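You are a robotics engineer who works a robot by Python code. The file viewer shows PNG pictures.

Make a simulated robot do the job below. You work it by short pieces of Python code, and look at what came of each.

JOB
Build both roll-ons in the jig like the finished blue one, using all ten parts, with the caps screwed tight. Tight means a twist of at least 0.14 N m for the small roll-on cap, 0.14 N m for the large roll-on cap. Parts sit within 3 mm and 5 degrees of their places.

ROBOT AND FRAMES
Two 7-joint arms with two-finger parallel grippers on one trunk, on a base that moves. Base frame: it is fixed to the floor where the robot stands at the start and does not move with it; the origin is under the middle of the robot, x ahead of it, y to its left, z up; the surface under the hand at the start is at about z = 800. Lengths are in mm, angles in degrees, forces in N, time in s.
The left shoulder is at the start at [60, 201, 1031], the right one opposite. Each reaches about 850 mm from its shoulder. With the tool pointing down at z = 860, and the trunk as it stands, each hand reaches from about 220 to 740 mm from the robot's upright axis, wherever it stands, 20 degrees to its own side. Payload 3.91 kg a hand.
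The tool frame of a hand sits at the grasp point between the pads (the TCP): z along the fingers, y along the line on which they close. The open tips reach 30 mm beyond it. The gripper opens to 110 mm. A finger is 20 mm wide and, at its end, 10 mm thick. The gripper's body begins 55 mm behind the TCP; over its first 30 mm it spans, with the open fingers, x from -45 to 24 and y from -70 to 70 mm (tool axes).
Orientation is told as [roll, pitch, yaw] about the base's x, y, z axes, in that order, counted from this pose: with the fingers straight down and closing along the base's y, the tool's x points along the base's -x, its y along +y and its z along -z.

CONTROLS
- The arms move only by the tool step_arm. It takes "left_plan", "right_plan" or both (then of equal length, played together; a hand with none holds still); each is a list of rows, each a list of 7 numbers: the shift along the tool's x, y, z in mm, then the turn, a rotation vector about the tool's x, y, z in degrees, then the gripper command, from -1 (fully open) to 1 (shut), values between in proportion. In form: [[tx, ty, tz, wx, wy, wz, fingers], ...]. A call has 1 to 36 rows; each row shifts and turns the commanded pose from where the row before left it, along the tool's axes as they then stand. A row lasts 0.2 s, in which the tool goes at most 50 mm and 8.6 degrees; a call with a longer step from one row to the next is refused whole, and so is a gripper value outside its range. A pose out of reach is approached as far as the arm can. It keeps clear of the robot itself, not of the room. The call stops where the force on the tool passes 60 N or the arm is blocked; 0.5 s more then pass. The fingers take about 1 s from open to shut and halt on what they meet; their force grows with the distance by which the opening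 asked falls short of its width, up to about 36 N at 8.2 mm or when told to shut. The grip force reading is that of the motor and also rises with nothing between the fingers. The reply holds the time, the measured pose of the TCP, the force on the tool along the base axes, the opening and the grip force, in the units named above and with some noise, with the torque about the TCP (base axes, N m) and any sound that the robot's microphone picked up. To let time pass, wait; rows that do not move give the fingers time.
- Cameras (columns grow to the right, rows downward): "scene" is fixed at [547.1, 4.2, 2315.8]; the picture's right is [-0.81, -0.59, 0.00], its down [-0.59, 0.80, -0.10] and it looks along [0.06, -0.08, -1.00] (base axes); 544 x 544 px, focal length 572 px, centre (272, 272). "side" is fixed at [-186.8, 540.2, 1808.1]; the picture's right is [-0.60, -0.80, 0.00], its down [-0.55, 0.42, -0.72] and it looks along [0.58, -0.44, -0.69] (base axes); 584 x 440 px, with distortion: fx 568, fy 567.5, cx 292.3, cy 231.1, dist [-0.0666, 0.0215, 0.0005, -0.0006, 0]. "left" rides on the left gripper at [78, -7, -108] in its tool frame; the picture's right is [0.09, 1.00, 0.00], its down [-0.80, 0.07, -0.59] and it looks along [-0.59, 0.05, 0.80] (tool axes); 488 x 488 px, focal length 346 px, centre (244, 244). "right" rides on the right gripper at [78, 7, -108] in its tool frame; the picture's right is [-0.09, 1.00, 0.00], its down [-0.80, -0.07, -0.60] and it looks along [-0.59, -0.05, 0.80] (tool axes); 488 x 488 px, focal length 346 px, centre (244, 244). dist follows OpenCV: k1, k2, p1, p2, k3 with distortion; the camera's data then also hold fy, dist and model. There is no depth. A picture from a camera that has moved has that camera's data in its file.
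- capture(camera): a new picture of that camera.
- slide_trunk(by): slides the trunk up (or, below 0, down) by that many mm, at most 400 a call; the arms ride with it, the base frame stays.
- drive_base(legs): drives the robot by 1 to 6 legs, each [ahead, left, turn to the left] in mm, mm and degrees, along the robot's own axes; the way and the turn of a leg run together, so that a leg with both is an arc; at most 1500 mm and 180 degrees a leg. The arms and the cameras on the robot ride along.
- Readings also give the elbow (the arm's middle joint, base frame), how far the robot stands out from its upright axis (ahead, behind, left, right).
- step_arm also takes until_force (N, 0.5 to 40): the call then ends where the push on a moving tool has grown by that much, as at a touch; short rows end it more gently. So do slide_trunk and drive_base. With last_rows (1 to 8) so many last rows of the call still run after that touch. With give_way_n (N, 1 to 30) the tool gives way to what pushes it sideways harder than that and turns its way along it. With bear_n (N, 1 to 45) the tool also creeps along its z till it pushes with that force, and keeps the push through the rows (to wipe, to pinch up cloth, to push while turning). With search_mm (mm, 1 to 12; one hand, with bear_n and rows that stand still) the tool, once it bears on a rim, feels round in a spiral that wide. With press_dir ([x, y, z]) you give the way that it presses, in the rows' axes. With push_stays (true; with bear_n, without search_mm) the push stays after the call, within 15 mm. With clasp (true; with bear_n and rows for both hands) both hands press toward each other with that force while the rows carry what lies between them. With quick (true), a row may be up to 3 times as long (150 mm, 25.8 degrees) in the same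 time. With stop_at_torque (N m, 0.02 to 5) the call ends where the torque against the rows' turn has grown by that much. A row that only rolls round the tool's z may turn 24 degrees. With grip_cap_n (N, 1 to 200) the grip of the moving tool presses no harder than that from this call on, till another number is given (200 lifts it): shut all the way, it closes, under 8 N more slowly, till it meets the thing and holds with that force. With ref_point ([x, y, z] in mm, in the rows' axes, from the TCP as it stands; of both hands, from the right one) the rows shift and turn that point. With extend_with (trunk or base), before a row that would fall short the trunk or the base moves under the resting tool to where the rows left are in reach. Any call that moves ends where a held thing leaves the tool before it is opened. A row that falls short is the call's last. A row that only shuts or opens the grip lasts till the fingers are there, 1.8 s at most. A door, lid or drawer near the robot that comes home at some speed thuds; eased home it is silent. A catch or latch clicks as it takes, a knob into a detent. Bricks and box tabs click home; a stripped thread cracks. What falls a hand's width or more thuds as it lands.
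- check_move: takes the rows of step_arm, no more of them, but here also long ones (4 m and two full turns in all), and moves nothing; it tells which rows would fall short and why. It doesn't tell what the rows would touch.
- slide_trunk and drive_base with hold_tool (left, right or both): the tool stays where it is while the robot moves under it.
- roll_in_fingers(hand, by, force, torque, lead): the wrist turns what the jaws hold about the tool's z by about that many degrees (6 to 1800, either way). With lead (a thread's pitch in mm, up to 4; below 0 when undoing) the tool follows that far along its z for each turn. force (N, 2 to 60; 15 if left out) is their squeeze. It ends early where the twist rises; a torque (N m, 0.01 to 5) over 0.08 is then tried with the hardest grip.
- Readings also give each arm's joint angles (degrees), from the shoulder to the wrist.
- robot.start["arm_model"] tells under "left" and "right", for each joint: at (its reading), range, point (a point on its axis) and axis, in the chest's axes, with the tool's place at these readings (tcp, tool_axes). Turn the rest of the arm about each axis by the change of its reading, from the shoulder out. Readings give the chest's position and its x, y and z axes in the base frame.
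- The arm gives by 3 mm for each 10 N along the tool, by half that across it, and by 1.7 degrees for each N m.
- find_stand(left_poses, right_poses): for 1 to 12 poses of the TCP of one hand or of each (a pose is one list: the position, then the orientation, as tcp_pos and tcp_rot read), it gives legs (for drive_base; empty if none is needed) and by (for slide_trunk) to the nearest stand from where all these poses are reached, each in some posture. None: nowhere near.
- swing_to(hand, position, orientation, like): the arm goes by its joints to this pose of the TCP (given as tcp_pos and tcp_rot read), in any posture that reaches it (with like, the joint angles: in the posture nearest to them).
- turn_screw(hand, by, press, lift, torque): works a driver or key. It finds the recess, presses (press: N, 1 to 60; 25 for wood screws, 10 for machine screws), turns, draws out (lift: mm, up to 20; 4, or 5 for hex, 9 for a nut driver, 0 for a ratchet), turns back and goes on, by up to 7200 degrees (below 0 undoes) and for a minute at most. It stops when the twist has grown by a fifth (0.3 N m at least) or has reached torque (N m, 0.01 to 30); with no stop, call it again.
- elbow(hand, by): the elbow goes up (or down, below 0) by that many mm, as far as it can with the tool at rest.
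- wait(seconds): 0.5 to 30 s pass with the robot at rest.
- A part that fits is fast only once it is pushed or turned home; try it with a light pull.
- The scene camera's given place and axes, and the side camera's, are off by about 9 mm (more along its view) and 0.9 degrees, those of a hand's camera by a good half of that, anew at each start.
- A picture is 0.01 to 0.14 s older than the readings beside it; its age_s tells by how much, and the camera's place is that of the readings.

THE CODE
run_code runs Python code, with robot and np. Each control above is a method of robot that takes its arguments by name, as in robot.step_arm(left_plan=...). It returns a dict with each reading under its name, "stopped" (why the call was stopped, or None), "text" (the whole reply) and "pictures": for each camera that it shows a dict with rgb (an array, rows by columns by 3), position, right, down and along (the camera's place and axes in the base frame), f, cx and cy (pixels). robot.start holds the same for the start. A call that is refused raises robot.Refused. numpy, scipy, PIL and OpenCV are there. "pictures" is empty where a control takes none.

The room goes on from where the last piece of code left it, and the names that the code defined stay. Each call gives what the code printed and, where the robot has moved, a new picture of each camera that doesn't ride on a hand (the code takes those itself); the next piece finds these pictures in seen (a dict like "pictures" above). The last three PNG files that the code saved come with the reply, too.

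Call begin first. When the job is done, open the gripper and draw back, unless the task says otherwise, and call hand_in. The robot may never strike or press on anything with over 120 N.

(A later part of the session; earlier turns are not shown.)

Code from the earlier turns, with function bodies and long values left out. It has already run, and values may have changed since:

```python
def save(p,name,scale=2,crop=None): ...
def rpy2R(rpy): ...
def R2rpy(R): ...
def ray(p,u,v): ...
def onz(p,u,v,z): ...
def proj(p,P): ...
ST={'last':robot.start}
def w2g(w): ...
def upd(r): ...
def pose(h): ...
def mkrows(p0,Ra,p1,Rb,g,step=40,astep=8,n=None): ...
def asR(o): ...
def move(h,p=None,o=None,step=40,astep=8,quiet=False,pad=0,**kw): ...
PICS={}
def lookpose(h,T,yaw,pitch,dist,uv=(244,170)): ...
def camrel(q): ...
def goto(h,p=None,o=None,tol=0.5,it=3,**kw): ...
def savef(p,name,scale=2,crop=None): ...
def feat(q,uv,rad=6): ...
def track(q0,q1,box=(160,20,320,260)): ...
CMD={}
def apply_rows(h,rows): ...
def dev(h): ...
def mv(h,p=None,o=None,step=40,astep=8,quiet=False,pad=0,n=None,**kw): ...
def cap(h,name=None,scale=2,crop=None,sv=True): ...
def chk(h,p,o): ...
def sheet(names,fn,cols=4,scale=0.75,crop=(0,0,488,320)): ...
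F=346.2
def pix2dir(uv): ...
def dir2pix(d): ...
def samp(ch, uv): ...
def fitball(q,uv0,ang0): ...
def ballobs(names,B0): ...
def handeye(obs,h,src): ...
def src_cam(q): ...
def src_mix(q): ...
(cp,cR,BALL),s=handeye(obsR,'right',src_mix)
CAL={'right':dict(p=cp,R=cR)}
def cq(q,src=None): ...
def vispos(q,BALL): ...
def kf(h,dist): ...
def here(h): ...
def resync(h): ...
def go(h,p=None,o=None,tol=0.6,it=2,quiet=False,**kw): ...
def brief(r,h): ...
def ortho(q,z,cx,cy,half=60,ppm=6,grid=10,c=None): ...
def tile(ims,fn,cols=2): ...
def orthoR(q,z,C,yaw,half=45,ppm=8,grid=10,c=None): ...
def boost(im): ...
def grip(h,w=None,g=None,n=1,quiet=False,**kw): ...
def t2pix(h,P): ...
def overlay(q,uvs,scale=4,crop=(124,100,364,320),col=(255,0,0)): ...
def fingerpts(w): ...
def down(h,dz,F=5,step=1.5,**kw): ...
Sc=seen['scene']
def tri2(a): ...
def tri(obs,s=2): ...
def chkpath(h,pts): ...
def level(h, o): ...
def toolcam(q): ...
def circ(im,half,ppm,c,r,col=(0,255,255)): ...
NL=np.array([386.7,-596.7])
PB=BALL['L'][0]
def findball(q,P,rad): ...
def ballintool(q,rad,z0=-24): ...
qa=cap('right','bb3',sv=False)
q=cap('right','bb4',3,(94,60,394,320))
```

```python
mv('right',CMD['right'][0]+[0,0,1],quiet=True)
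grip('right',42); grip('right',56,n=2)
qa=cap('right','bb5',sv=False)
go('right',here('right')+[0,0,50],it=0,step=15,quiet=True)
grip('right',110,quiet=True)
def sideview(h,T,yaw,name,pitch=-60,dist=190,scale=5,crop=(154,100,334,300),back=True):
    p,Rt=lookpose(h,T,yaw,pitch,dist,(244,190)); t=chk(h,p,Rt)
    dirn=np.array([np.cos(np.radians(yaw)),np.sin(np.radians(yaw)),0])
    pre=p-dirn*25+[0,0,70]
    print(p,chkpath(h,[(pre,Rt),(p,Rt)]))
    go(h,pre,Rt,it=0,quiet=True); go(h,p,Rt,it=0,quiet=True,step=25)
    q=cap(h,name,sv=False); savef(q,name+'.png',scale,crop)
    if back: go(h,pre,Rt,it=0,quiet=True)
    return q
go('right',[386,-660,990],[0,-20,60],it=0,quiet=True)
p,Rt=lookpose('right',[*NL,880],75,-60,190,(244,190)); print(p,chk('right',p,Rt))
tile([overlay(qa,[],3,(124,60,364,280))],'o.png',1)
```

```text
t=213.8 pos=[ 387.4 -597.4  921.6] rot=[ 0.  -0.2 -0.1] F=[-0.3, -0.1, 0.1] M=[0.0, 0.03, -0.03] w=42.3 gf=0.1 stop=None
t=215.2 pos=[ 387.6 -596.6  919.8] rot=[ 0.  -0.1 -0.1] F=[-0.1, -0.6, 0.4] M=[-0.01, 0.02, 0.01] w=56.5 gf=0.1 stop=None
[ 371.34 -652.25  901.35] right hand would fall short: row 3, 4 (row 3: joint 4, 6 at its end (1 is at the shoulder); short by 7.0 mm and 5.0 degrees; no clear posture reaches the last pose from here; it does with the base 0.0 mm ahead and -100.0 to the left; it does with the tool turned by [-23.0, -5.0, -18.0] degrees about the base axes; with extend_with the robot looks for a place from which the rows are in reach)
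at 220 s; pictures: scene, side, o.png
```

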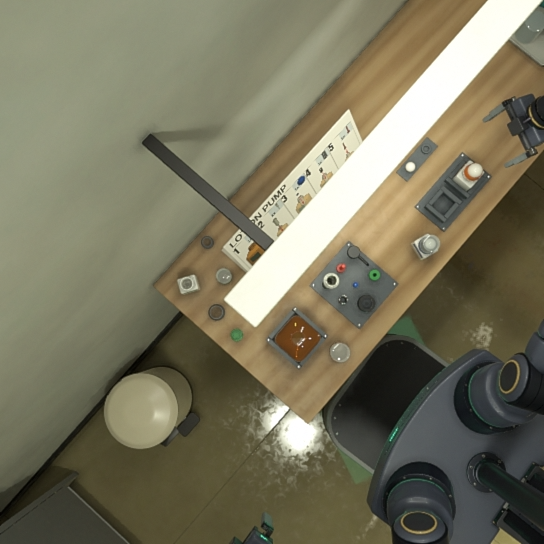

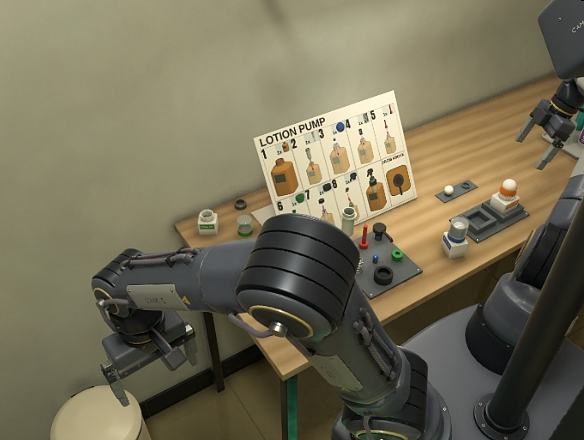

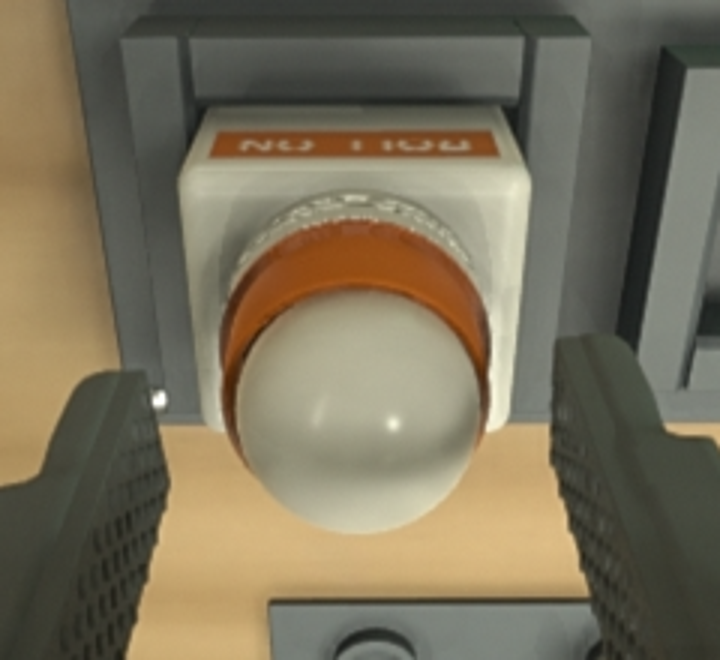

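```python
go('right',[400,-520,1040],[0,0,0],it=0,quiet=True)
CAPL=np.array([384,-22.])
go('right',[390,-200,1050],[0,0,0],it=0,quiet=True)
go('right',[385,-22,1030],[0,0,0],it=0,quiet=True); grip('right',75,quiet=True)
go('right',[385,-22,985],[0,0,0],it=0); qa=cap('right','k1',2)
tile([orthoR(qa,z,CAPL,0,40,7,10) for z in (801,857)],'o.png')
```

```text
est [384.7 -21.6 985. ] t=230.4 pos=[384.6 -21.5 985. ] rot=[-0.1 -0.3  0.1] F=[0.1, 0.9, -0.4] M=[-0.02, -0.02, -0.01] w=74.9 gf=0.2 stop=None
at 230 s; pictures: scene, side, k1.png, o.png
```

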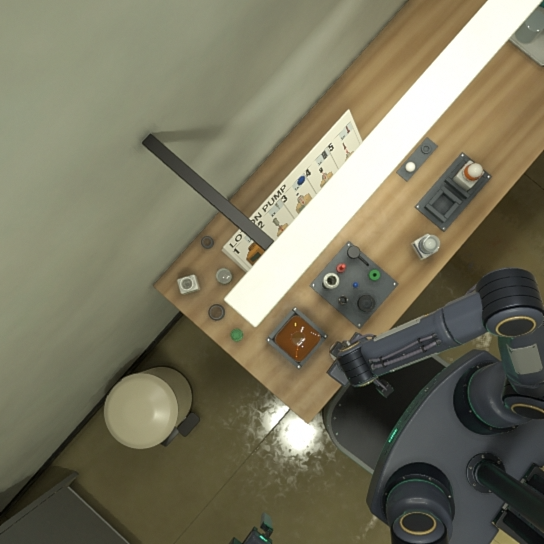

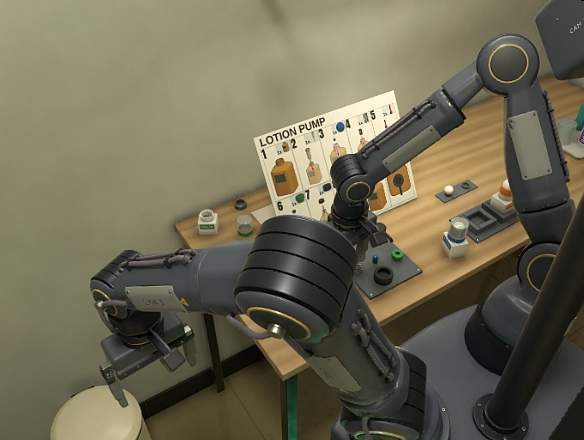

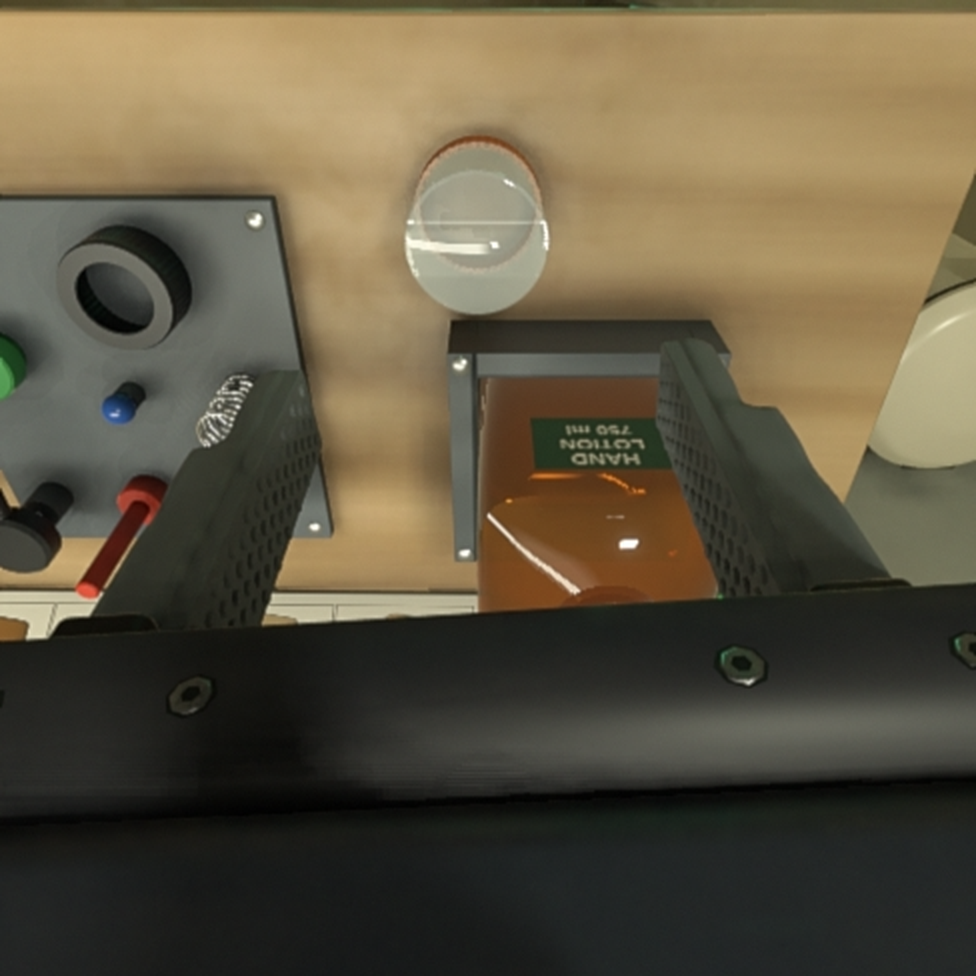

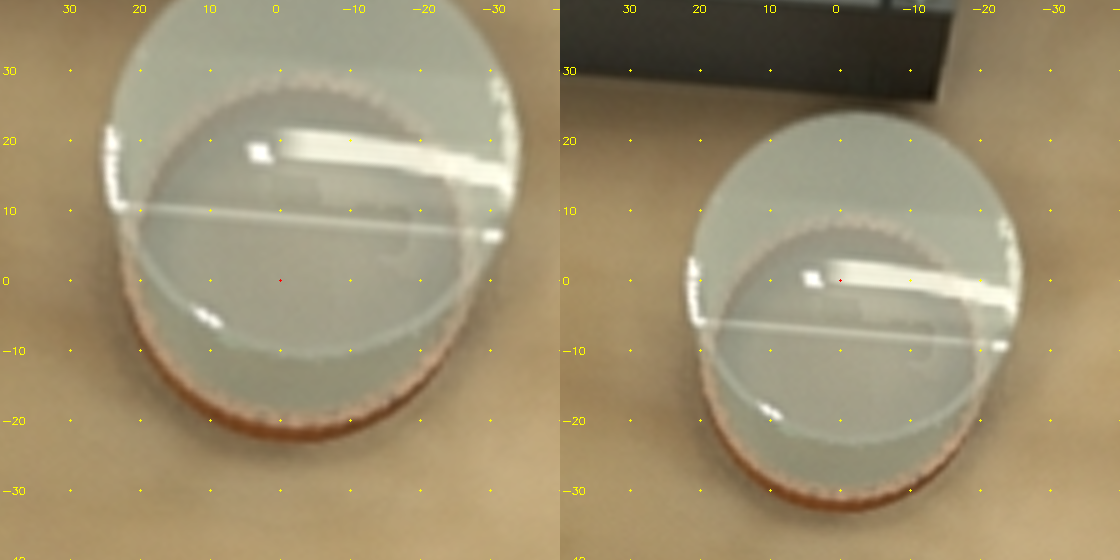

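```python
CAPL=np.array([385,-24.2])
grip('right',66,quiet=True)
go('right',[*CAPL,900],step=20,it=1,quiet=True)
r=down('right',34,F=5,step=4)
go('right',[*CAPL,866],it=2)
grip('right',g=1,grip_cap_n=18)
qa=cap('right','k2',sv=False)
go('right',[CAPL[0]-5,CAPL[1],1060],step=25,it=0)
qb=cap('right','k3',sv=False)
tile([overlay(x,[],3,(124,60,364,320)) for x in (qa,qb)],'o.png')
```

```text
t=235.6 pos=[388.5 -22.9 865.5] rot=[-0.1 -0.1  0. ] F=[0.0, 0.1, 0.3] M=[-0.02, 0.0, -0.01] w=65.7 gf=0.0 stop=None
est [384.9 -24.1 866.2] t=236.3 pos=[384.9 -24.1 866.4] rot=[-0.1 -0.1  0. ] F=[-1.0, -0.2, -0.1] M=[-0.01, 0.0, -0.01] w=65.7 gf=0.0 stop=None
t=237.8 pos=[385.  -24.4 866.5] rot=[ 0.  -0.2  0. ] F=[0.1, 0.2, 2.2] M=[0.04, 0.01, 0.01] w=47.9 gf=16.8 stop=None
est [ 381.7  -23.9 1059.4] t=239.8 pos=[ 381.9  -23.9 1059.3] rot=[ 0.  -0.1  0. ] F=[0.5, -0.8, -1.3] M=[0.0, 0.01, 0.0] w=47.9 gf=16.8 stop=None
at 240 s; pictures: scene, side, o.png
```

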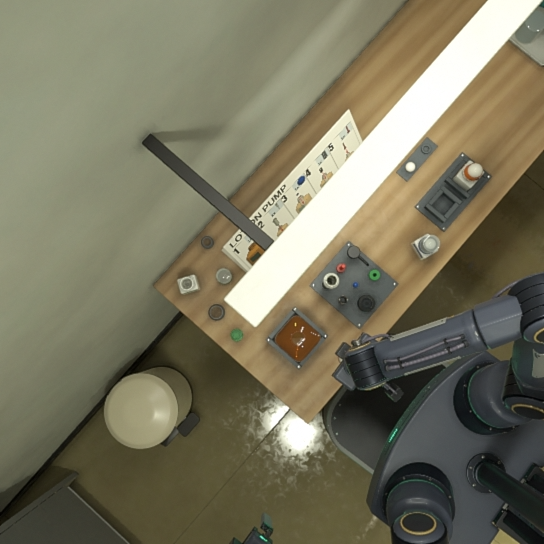

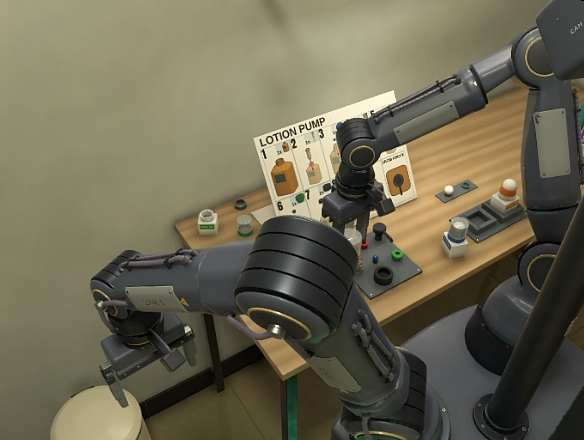

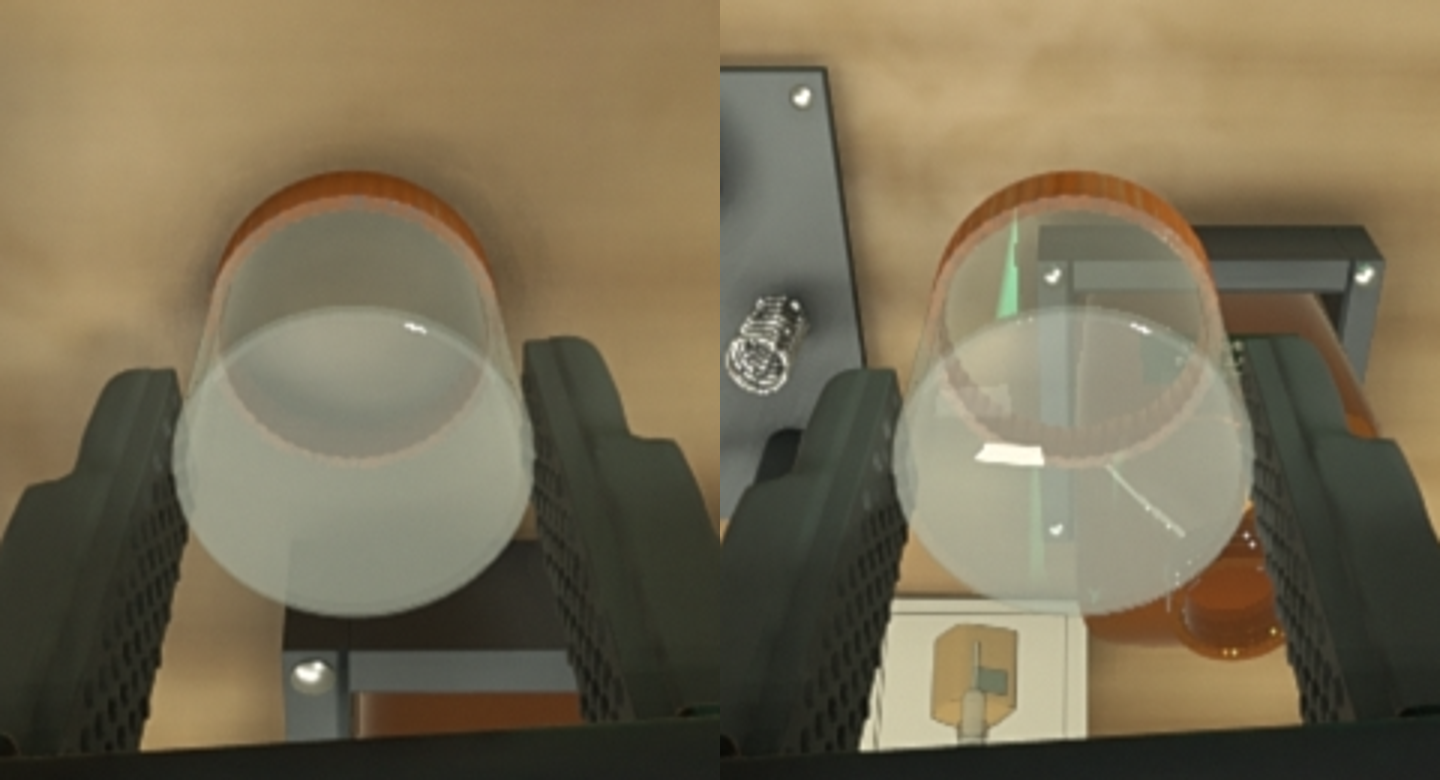

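```python
STG=np.array([485,-385.])
go('right',[400,-330,1050],it=0,quiet=True)
go('right',[*STG,1000],it=0,quiet=True)
go('right',[*STG,875],it=0,step=25)
r=down('right',14,F=3,step=1)
grip('right',70)
go('right',[*STG,1000],it=0,step=25,quiet=True)
cap('right','k4',2)
go('right',[300,-640,1040],[0,0,-20],it=0)
go('left',[400,300,1060],[0,0,0],it=0)
print(ST['last']['stands out'])
```

```text
est [ 487.2 -385.3  875.9] t=244.8 pos=[ 487.4 -385.3  876. ] rot=[ 0.  -0.2  0. ] F=[-0.4, 0.0, -0.5] M=[0.07, 0.03, 0.02] w=47.9 gf=16.4 stop=None
t=247.7 pos=[ 485.6 -385.5  866.9] rot=[ 0.  -0.1  0.1] F=[-0.9, 0.0, -0.3] M=[0.04, -0.01, -0.03] w=47.9 gf=16.3 stop=stopped in row 12 (right
t=248.4 pos=[ 487.3 -387.   866.4] rot=[ 0.  -0.1  0.1] F=[0.0, 0.4, -0.1] M=[-0.01, -0.01, 0.02] w=69.7 gf=0.0 stop=None
est [ 298.3 -640.8 1042.7] t=252.2 pos=[ 298.1 -640.9 1043. ] rot=[  0.1   0.1 -20.1] F=[0.5, 0.4, -0.9] M=[-0.02, 0.0, -0.02] w=69.7 gf=0.1 stop=None
est [ 401.6  301.2 1061.4] t=254.2 pos=[ 401.7  301.3 1061.5] rot=[-0.3  0.1  0.2] F=[-0.8, 0.2, 0.0] M=[-0.02, -0.02, 0.0] w=110.0 gf=0.1 stop=None
[448.0, 287.0, 412.0, 702.0]
at 254 s; pictures: scene, side, k4.png
```

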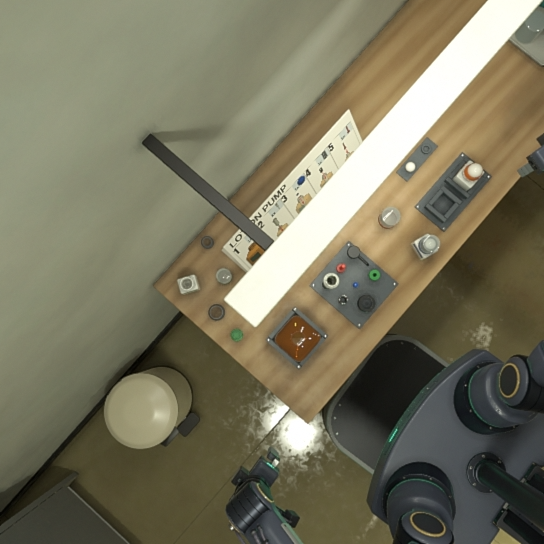

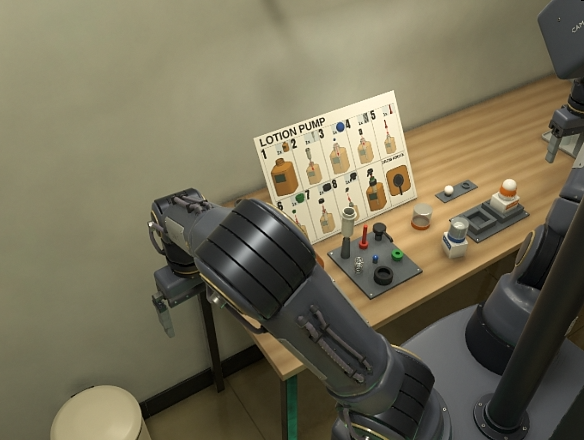

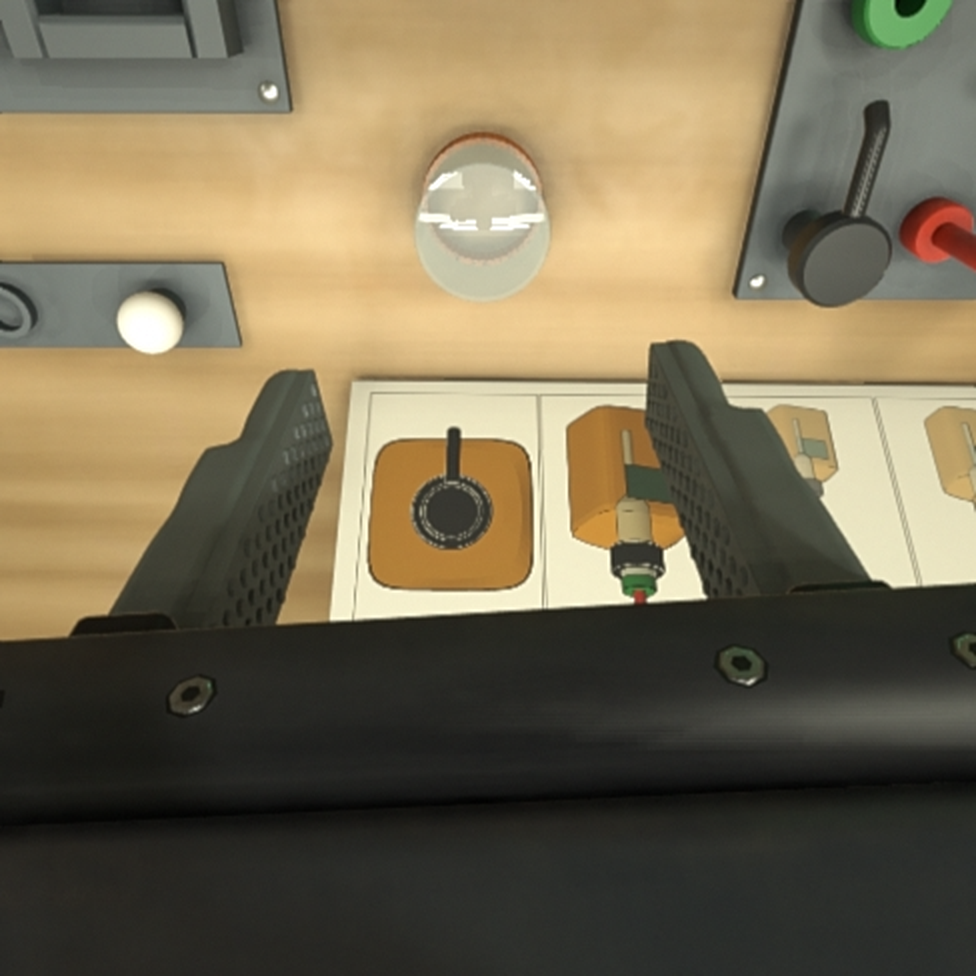

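```python
go('right',[370,-450,1070],[0,0,0],it=0,quiet=True)
go('left',[330,330,1080],[0,0,20],it=0,quiet=True)
r=upd(robot.drive_base(legs=[[90,-190,0],[0,0,-30]])); print(r['text'])
resync('left');resync('right')
```

```text
time: 260.8
left_tcp_pos: [541.6, -68.4, 1078.6]
left_tcp_rot: [0.0, 0.3, -10.0]
left_contact_force: [-0.7, -0.8, 1.1]
left_moment: [0.03, 0.01, 0.01]
left_grip_width: 110.0
left_grip_force: 0.1
left_joint angles: [28.9, 0.4, 14.8, 117.4, -22.7, 59.4, 17.1]
left_elbow: [304.3, 53.8, 1442.6]
right_tcp_pos: [186.5, -766.8, 1066.4]
right_tcp_rot: [-0.1, -0.3, -30.0]
right_contact_force: [-0.4, -0.1, -0.3]
right_moment: [-0.02, 0.0, -0.01]
right_grip_width: 69.7
right_grip_force: 0.0
right_joint angles: [42.0, 11.7, 13.2, 99.0, -23.0, 61.2, -19.6]
right_elbow: [9.4, -555.2, 1420.9]
trunk travel left (down, up): [-570.0, 20.0]
robot x, y, heading: [90.7, -194.8, -29.9]
stands out: [421.0, 287.0, 400.0, 507.0]
chest position: [91.8, -190.9, 1126.5]
chest axes: [[0.867, -0.4984, -0.0011], [0.4984, 0.867, 0.0002], [0.0009, -0.0007, 1.0]]
at 261 s; pictures: scene, side
```

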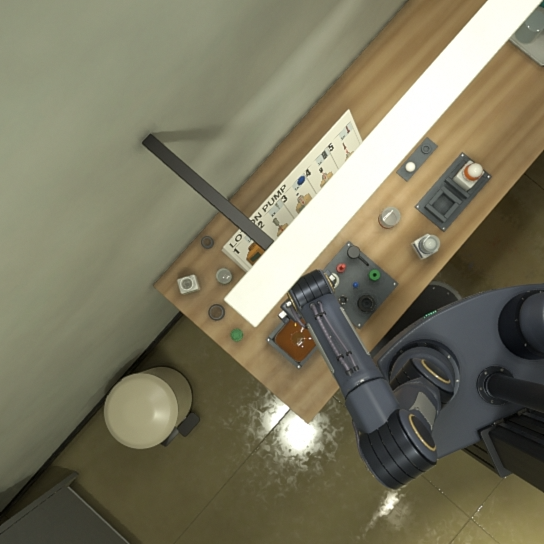

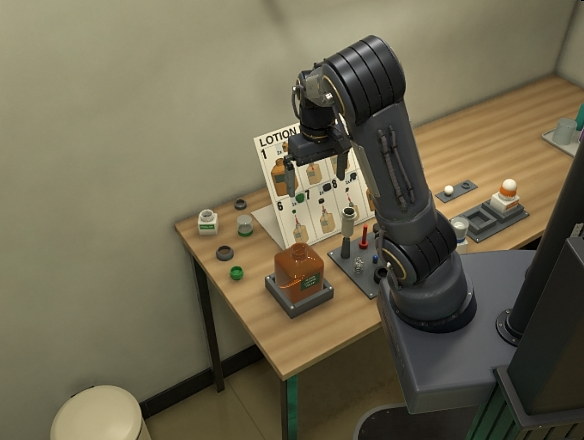

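```python
TB2=[455,-565,850]
viewsL=[(-30,0,260,(244,140)),(-30,0,300,(244,170)),(0,0,270,(244,140)),(30,0,270,(244,140)),(60,5,280,(244,150)),(90,10,290,(244,150)),(-60,0,270,(244,140)),(-90,0,280,(244,150)),(-120,0,280,(244,150)),(-150,0,270,(244,140)),(-120,-20,280,(244,160)),(-90,-20,280,(244,150)),(-45,-20,280,(244,140)),(-45,15,290,(244,160)),(-30,0,330,(244,120))]
for v in viewsL:
    p,Rt=lookpose('left',TB2,*v); print(v,p.round(),chkpath('left',[([470,-300,1060],[0,0,-30]),([450,-520,1030],[0,0,-45]),(p,Rt)])[1][:110])
for n,P in dict(ringS=[835,-55,840],botS=[800,71,855],capS=[742,-8,850],ringL=[699,86,835],cupS=[624,101,840]).items():
    print(n,chkpath('left',[([640,60,1050],[0,0,0]),([P[0],P[1],980],[0,0,0]),(P,[0,0,0])])[1][:150])
```

```text
(-30, 0, 260, (244, 140)) [ 447. -561.  987.] every row is in reach
(-30, 0, 300, (244, 170)) [ 414. -546. 1016.] every row is in reach
(0, 0, 270, (244, 140)) [ 442. -566.  997.] every row is in reach
(30, 0, 270, (244, 140)) [ 445. -572.  997.] every row is in reach
(60, 5, 280, (244, 150)) [ 452. -574. 1005.] every row is in reach
(90, 10, 290, (244, 150)) [ 457. -563. 1015.] every row is in reach
(-60, 0, 270, (244, 140)) [ 448. -555.  997.] every row is in reach
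(-90, 0, 280, (244, 150)) [ 453. -542. 1004.] every row is in reach
(-120, 0, 280, (244, 150)) [ 465. -544. 1004.] every row is in reach
(-150, 0, 270, (244, 140)) [ 465. -558.  997.] every row is in reach
(-120, -20, 280, (244, 160)) [ 492. -495.  981.] every row is in reach
(-90, -20, 280, (244, 150)) [ 453. -491.  986.] every row is in reach
(-45, -20, 280, (244, 140)) [ 406. -518.  991.] every row is in reach
(-45, 15, 290, (244, 160)) [ 459. -573. 1013.] every row is in reach
(-30, 0, 330, (244, 120)) [ 440. -558. 1059.] every row is in reach
ringS every row is in reach
botS every row is in reach
capS every row is in reach
ringL every row is in reach
cupS every row is in reach
at 261 s; pictures: scene, side
```

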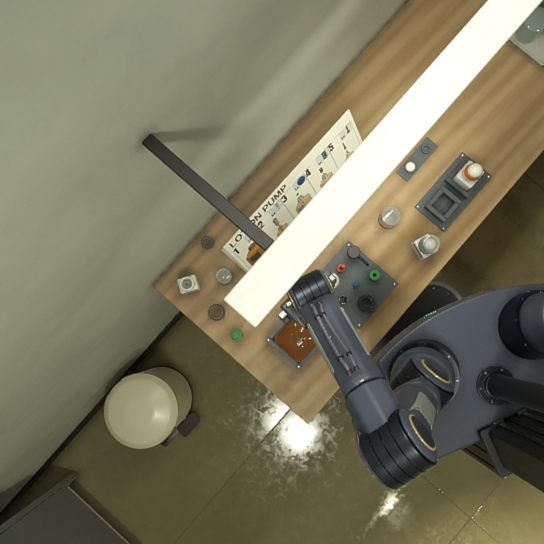

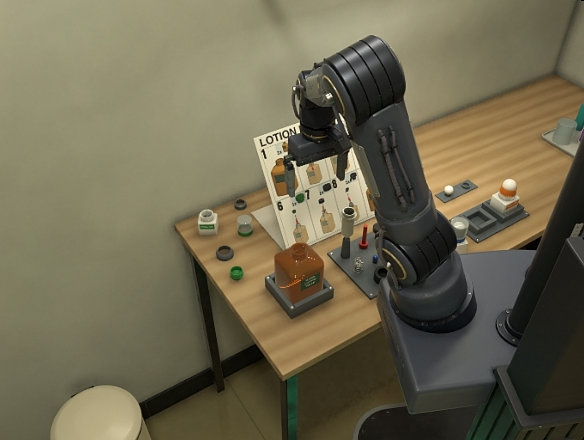

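```python
print('lamp',[onz(Sc,u,v,1430).round() for u,v in [(256,325),(226,298),(400,165),(540,10)]])
go('left',[470,-300,1060],[0,0,-30],it=0,quiet=True); print(ST['last']['left_elbow'])
go('left',[450,-520,1030],[0,0,-30],it=0,quiet=True); print(ST['last']['left_elbow'])
calL=[]
PS=BALL['S'][0];PL=np.array([387.3,-596.8,891.])
seq=[(TB2,v) for v in viewsL[:6]]+[(PL,(60,0,170,(244,180))),(PL,(0,0,165,(244,185))),(PL,(-45,0,200,(244,100))),(PL,(-90,0,165,(244,185))),(PL,(-150,0,165,(244,185)))]+[(TB2,v) for v in viewsL[9:5:-1]]+[(TB2,v) for v in viewsL[10:]]+[(PS,(-30,0,260,(244,140))),(PS,(-30,0,190,(244,165))),(PS,(30,0,190,(244,165)))]
for i,(T,v) in enumerate(seq):
    p,Rt=lookpose('left',T,*v)
    t=chk('left',p,Rt)
    if 'every row' not in t: print('skip',v); continue
    go('left',p,Rt,quiet=True,it=0,pad=1); print(i,p.round(),dev('left')[0].round(1),dev('left')[1].round(2),ST['last']['left_elbow'])
    cap('left',f'cl{i}',sv=False); calL.append(f'cl{i}')
sheet(calL,'sheet.png',cols=5,scale=0.62)
```

```text
lamp [array([ 570.,   15., 1430.]), array([ 632.,    8., 1430.]), array([ 535., -323., 1430.]), array([ 498., -670., 1430.])]
[419.4, -30.1, 1415.1]
[453.0, -218.5, 1330.5]
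0 [ 447. -561.  987.] [-0.3 -1.4 -0.8] [-0.1  -0.17 -0.1 ] [440.9, -261.7, 1290.1]
1 [ 414. -546. 1016.] [ 1.1 -0.5 -2.6] [-0.1  -0.17 -0.1 ] [431.7, -249.7, 1320.0]
2 [ 442. -566.  997.] [ 1.1 -0.1 -2.2] [-0.   0.2  0.2] [429.4, -267.5, 1302.4]
3 [ 445. -572.  997.] [ 0.1 -0.1  0.1] [0.04 0.14 0.2 ] [412.8, -279.1, 1302.5]
4 [ 452. -574. 1005.] [-0.1 -1.   0.3] [-0.04  0.14  0.39] [417.0, -268.5, 1317.5]
5 [ 457. -563. 1015.] [-0.8 -1.7  1.2] [0.1 0.  0.1] [397.3, -245.3, 1346.4]
6 [ 389. -593.  936.] [-1.3 -1.1  0.8] [ 0.12 -0.19 -0.  ] [365.7, -316.4, 1288.7]
7 [ 391. -596.  931.] [2.3 0.4 0.6] [ 0.1  0.1 -0. ] [396.2, -310.7, 1267.5]
8 [ 411. -616.  978.] [1.1 0.6 2. ] [ 0.28  0.14 -0.  ] [400.9, -312.4, 1261.5]
9 [ 388. -601.  931.] [ 0.3 -1.   1.1] [ 0.1 -0.2 -0.1] [417.1, -309.2, 1246.1]
10 [ 384. -599.  931.] [1.  0.4 1.2] [ 0.19 -0.12  0.1 ] [434.9, -302.1, 1229.4]
11 [ 465. -558.  997.] [ 0.3 -0.3  3. ] [ 0.19 -0.12  0.3 ] [475.0, -250.5, 1266.8]
12 [ 465. -544. 1004.] [0.8 0.2 2.5] [ 0.07 -0.27  0.2 ] [469.7, -239.0, 1287.1]
13 [ 453. -542. 1004.] [ 0.3 -0.5  0.8] [-0.1 -0.1 -0.1] [459.3, -238.7, 1296.4]
14 [ 448. -555.  997.] [ 1.1 -1.1 -1. ] [ 0.  -0.   0.1] [441.8, -256.6, 1299.7]
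15 [ 492. -495.  981.] [-0.1 -0.3  0.5] [ 0.05  0.08 -0.13] [529.4, -137.3, 1280.4]
16 [ 453. -491.  986.] [ 0.8 -0.6 -0.5] [-0.3   0.28  0.1 ] [482.3, -150.3, 1336.5]
17 [ 406. -518.  991.] [ 0.5 -0.6  1.8] [ 0.06 -0.2   0.17] [385.7, -219.4, 1374.1]
18 [ 459. -573. 1013.] [ 1.2 -1.3  1.1] [-0.14  0.14  0.35] [424.0, -308.2, 1241.8]
19 [ 440. -558. 1059.] [-0.2  2.2  2.5] [-0.05 -0.09  0.1 ] [413.2, -251.2, 1335.6]
20 [ 513. -528.  958.] [0.6 4.2 0.3] [-0.04  0.14  0.  ] [462.7, -247.8, 1292.8]
21 [ 523. -533.  888.] [0.5 1.1 3.9] [-0.04  0.14  0.  ] [467.4, -265.0, 1248.1]
22 [ 523. -531.  888.] [ 0.9 -0.6  0.1] [ 0.01 -0.22  0.3 ] [446.7, -278.9, 1260.6]
at 298 s; pictures: scene, side, sheet.png
```

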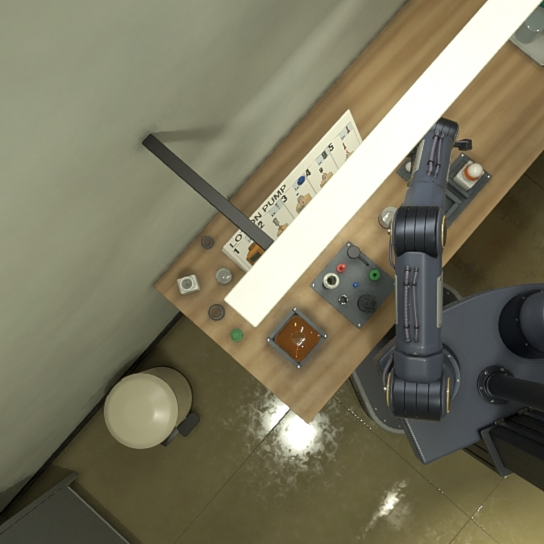

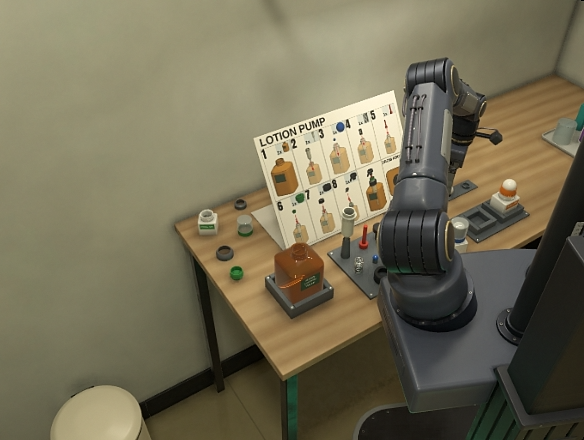

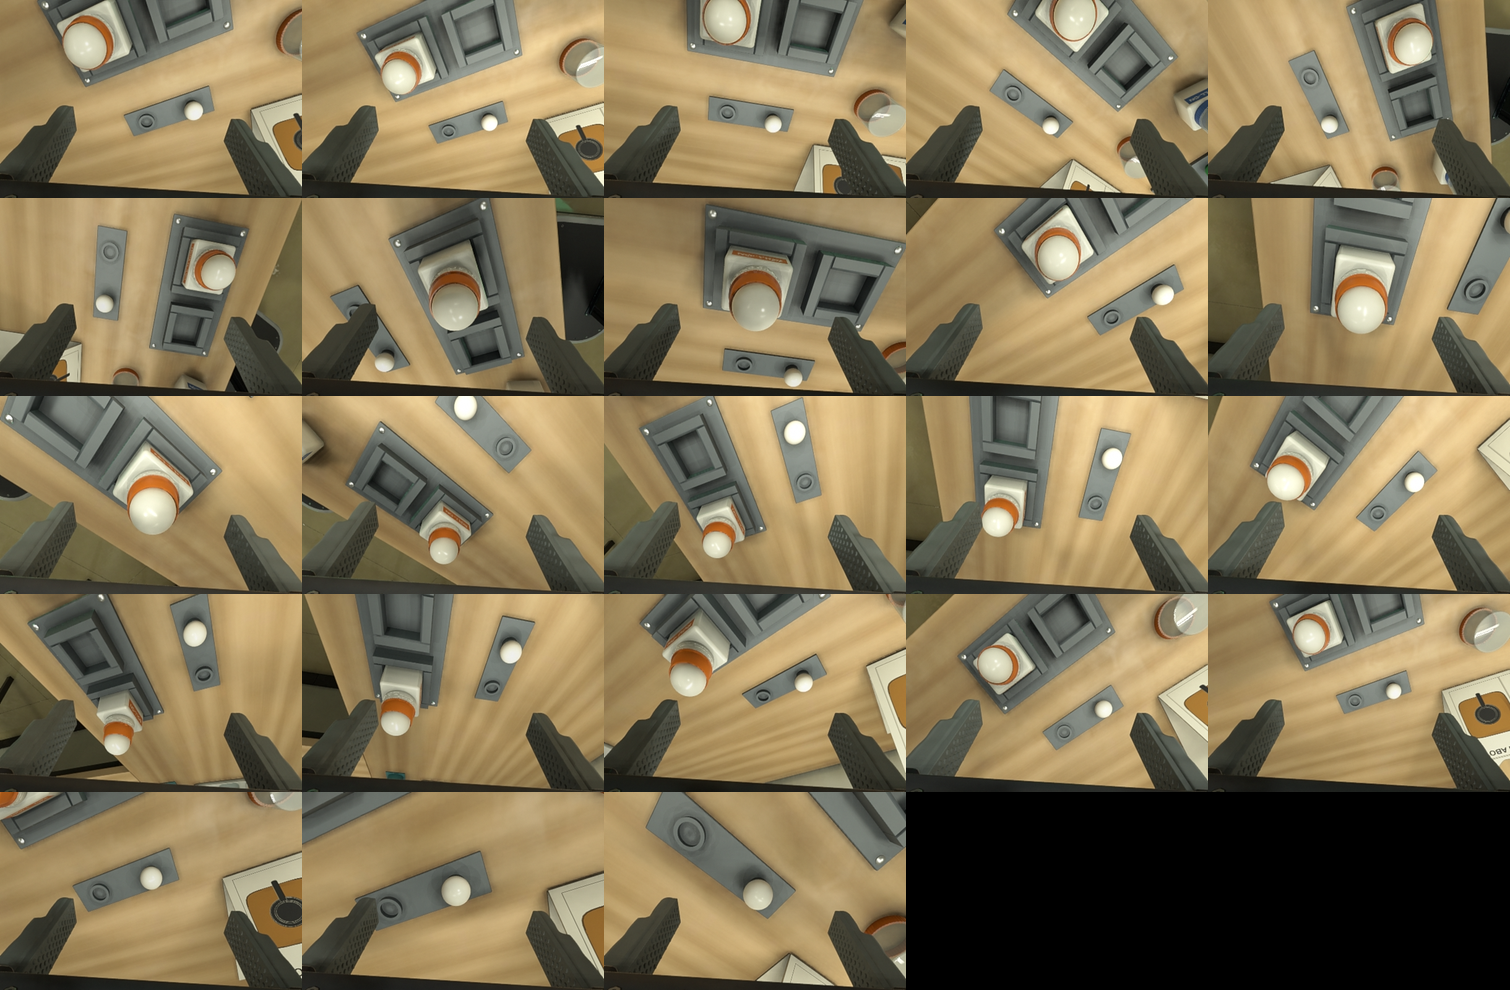

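```python
B0={'L':(PL,17.7),'S':(PS,12.7)}
def ballobs2(names,B0,verbose=False):
    obs=[]
    for n in names:
        q=PICS[n];c=cq(q)
        for b,(P,rad) in B0.items():
            uv=proj(c,P); a=np.arcsin(rad/np.linalg.norm(P-c['position']))
            if not(a*F*1.3<uv[1]<280 and 30<uv[0]<458): continue
            uv2,a2,res,k=fitball(q,uv,a)
            ok=res<0.3 and k>55 and abs(a2/a-1)<0.07
            if verbose or not ok: print(n,b,(uv2-uv).round(1),round(a*F,1),round(a2*F,2),round(res,2),k,ok)
            if ok: obs.append((n,b,uv2,a2))
    return obs
obsL=ballobs2(calL,B0); print(len(obsL))
(cp,cR,BALL2),s=handeye(obsL,'left',src_mix)
CAL['left']=dict(p=cp,R=cR)
obsL=ballobs2(calL,BALL2); print(len(obsL))
(cp,cR,BALL2),s=handeye(obsL,'left',src_mix)
CAL['left']=dict(p=cp,R=cR)
print(s.fun.reshape(-1,3).round(1).T)
go('left',[500,-520,960],[0,0,0],it=0,quiet=True)
ims=[]
for w in (50,0):
    r=grip('left',w); q=cap('left',f'fl{w}',sv=False); ims.append(overlay(q,[t2pix('left',fingerpts(r['left_grip_width']))],4,(144,140,344,310)))
tile(ims,'o.png')
```

```text
cl16 L [-0.6 -0.6] 21.9 20.34 0.79 72 False
36
rms [0.68 0.53 0.27] x [  -0.24    0.09   -0.11    0.25   -0.25    0.34  386.56 -596.57  891.86   17.61  521.5  -532.6   821.22   12.61] sd [0.47 0.42 0.88 0.09 0.1  0.12 0.18 0.18 0.69 0.06 0.23 0.21 0.61 0.05]
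cl16 L [-1.9  0.3] 21.8 20.35 0.79 72 False
36
rms [0.68 0.53 0.27] x [  -0.25    0.09   -0.12    0.25   -0.25    0.34  386.56 -596.57  891.86   17.62  521.51 -532.6   821.22   12.61] sd [0.47 0.42 0.88 0.09 0.1  0.12 0.18 0.18 0.69 0.06 0.23 0.21 0.61 0.05]
[[-0.2  0.  -0.1  0.5  0.6 -1.1 -1.1 -0.9 -0.2  0.4 -0.3  0.1 -0.5 -0.   0.1 -0.5 -0.1 -0.5  0.1 -0.4  0.1  0.4 -0.   1.   1.2  1.4  1.   0.1  0.1  0.5  0.5
  -0.7 -1.4 -1.3  1.1  0.3]
 [-0.7 -1.2  0.1  0.2  0.  -0.1  0.7  0.2  0.7  0.4  0.4 -0.1 -0.8  0.1  0.2 -0.2  0.3 -0.2  0.8  0.9  0.2 -0.2 -0.1 -0.4  0.6  0.6  0.9 -0.5 -0.8 -0.3 -0.5
   0.1 -0.9  0.3 -0.9  0.1]
 [-0.4 -0.1  0.3  0.1 -0.   0.  -0.2  0.  -0.4 -0.  -0.4 -0.5  0.  -0.  -0.2  0.1 -0.   0.2  0.1  0.2  0.6  0.4  0.4  0.3 -0.1 -0.2 -0.2  0.3 -0.4 -0.2  0.4
  -0.4  0.3  0.1 -0.1 -0. ]]
t=299.9 pos=[ 500.5 -519.5  961.9] rot=[ 0.  -0.3  0.1] F=[-0.2, 0.1, 0.2] M=[-0.02, 0.0, -0.01] w=50.5 gf=0.0 stop=None
t=300.9 pos=[ 498.8 -519.9  962.1] rot=[ 0.  -0.4  0.1] F=[0.7, 0.5, -0.3] M=[-0.02, 0.01, 0.0] w=0.0 gf=27.3 stop=None
at 301 s; pictures: scene, side, o.png
```

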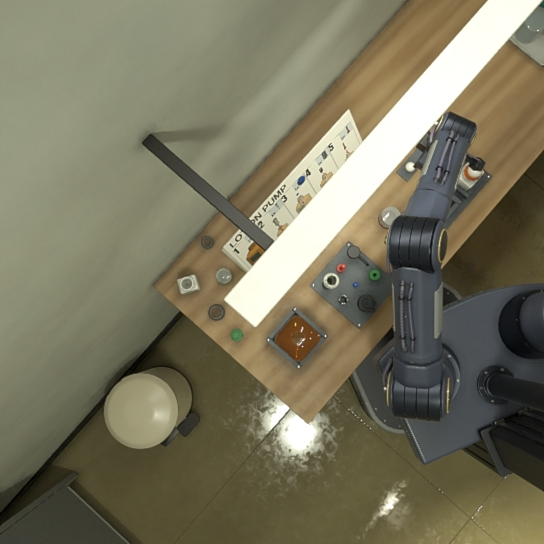

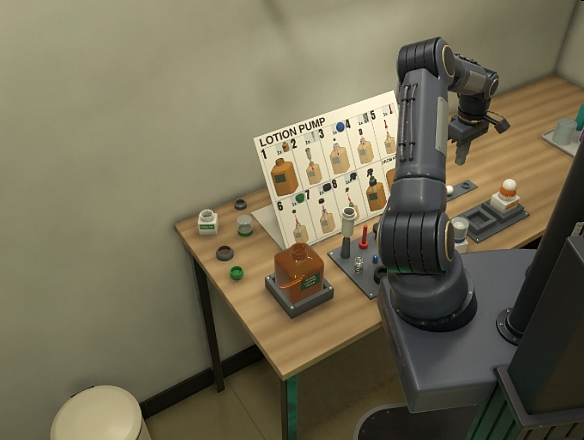

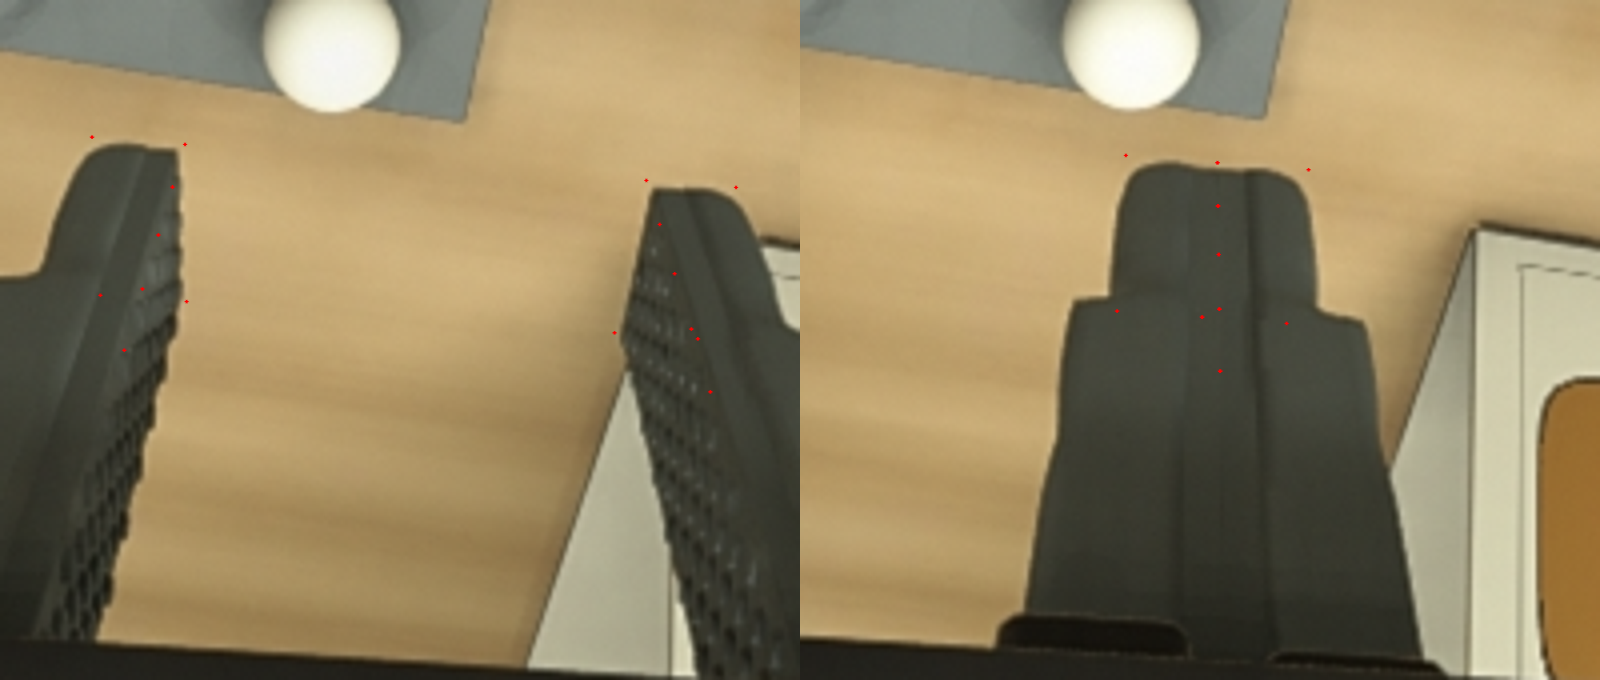

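```python
grip('left',110,quiet=True)
def toFar(h='left',yaw=0):
    for p,y in (([470,-480,1030],-20),([470,-260,1045],-10),([540,-20,1045],0),([640,100,1020],yaw)):
        go(h,p,[0,0,y],it=0,quiet=True); print(ST['last']['left_elbow'],end=' ')
    print()
def toJig(h='left',yaw=-30):
    for p,y in (([640,100,1030],0),([540,-20,1045],0),([470,-260,1045],-10),([440,-480,1030],yaw)):
        r=go(h,p,[0,0,y],it=0,quiet=True)
        if r['stopped']: raise Exception('stopped')
toFar()
go('left',[700,100,980],[0,0,0],it=0); cap('left','f1'); print(ST['last']['left_elbow'])
go('left',[800,90,990],[0,0,0],it=0); cap('left','f2'); print(ST['last']['left_elbow'])
go('left',[790,70,990],[0,0,-90],it=0); cap('left','f3'); print(ST['last']['left_elbow'])
```

```text
[435.1, -192.5, 1359.7] [382.7, -18.9, 1431.9] [304.4, 55.3, 1441.0] [393.1, 53.9, 1409.9] 
est [700.2 100.9 983.9] t=310.1 pos=[700.2 101.  984.4] rot=[-0.2  0.   0.3] F=[-0.6, -0.2, 0.9] M=[-0.01, -0.05, -0.02] w=110.2 gf=0.0 stop=None
[451.2, 58.8, 1371.7]
est [799.5  92.2 989.1] t=311.2 pos=[799.5  92.4 989. ] rot=[-0.2  0.   0.3] F=[-0.5, 0.4, 0.7] M=[0.0, 0.0, 0.0] w=110.2 gf=0.1 stop=None
[510.3, 45.0, 1309.5]
est [789.5  66.3 989.8] t=314.1 pos=[789.4  66.  989.8] rot=[  0.   -0.1 -90.1] F=[0.0, -0.4, -1.1] M=[-0.01, -0.01, 0.01] w=110.2 gf=0.1 stop=None
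[499.8, 67.0, 1315.2]
at 314 s; pictures: scene, side, f1.png, f2.png, f3.png
```

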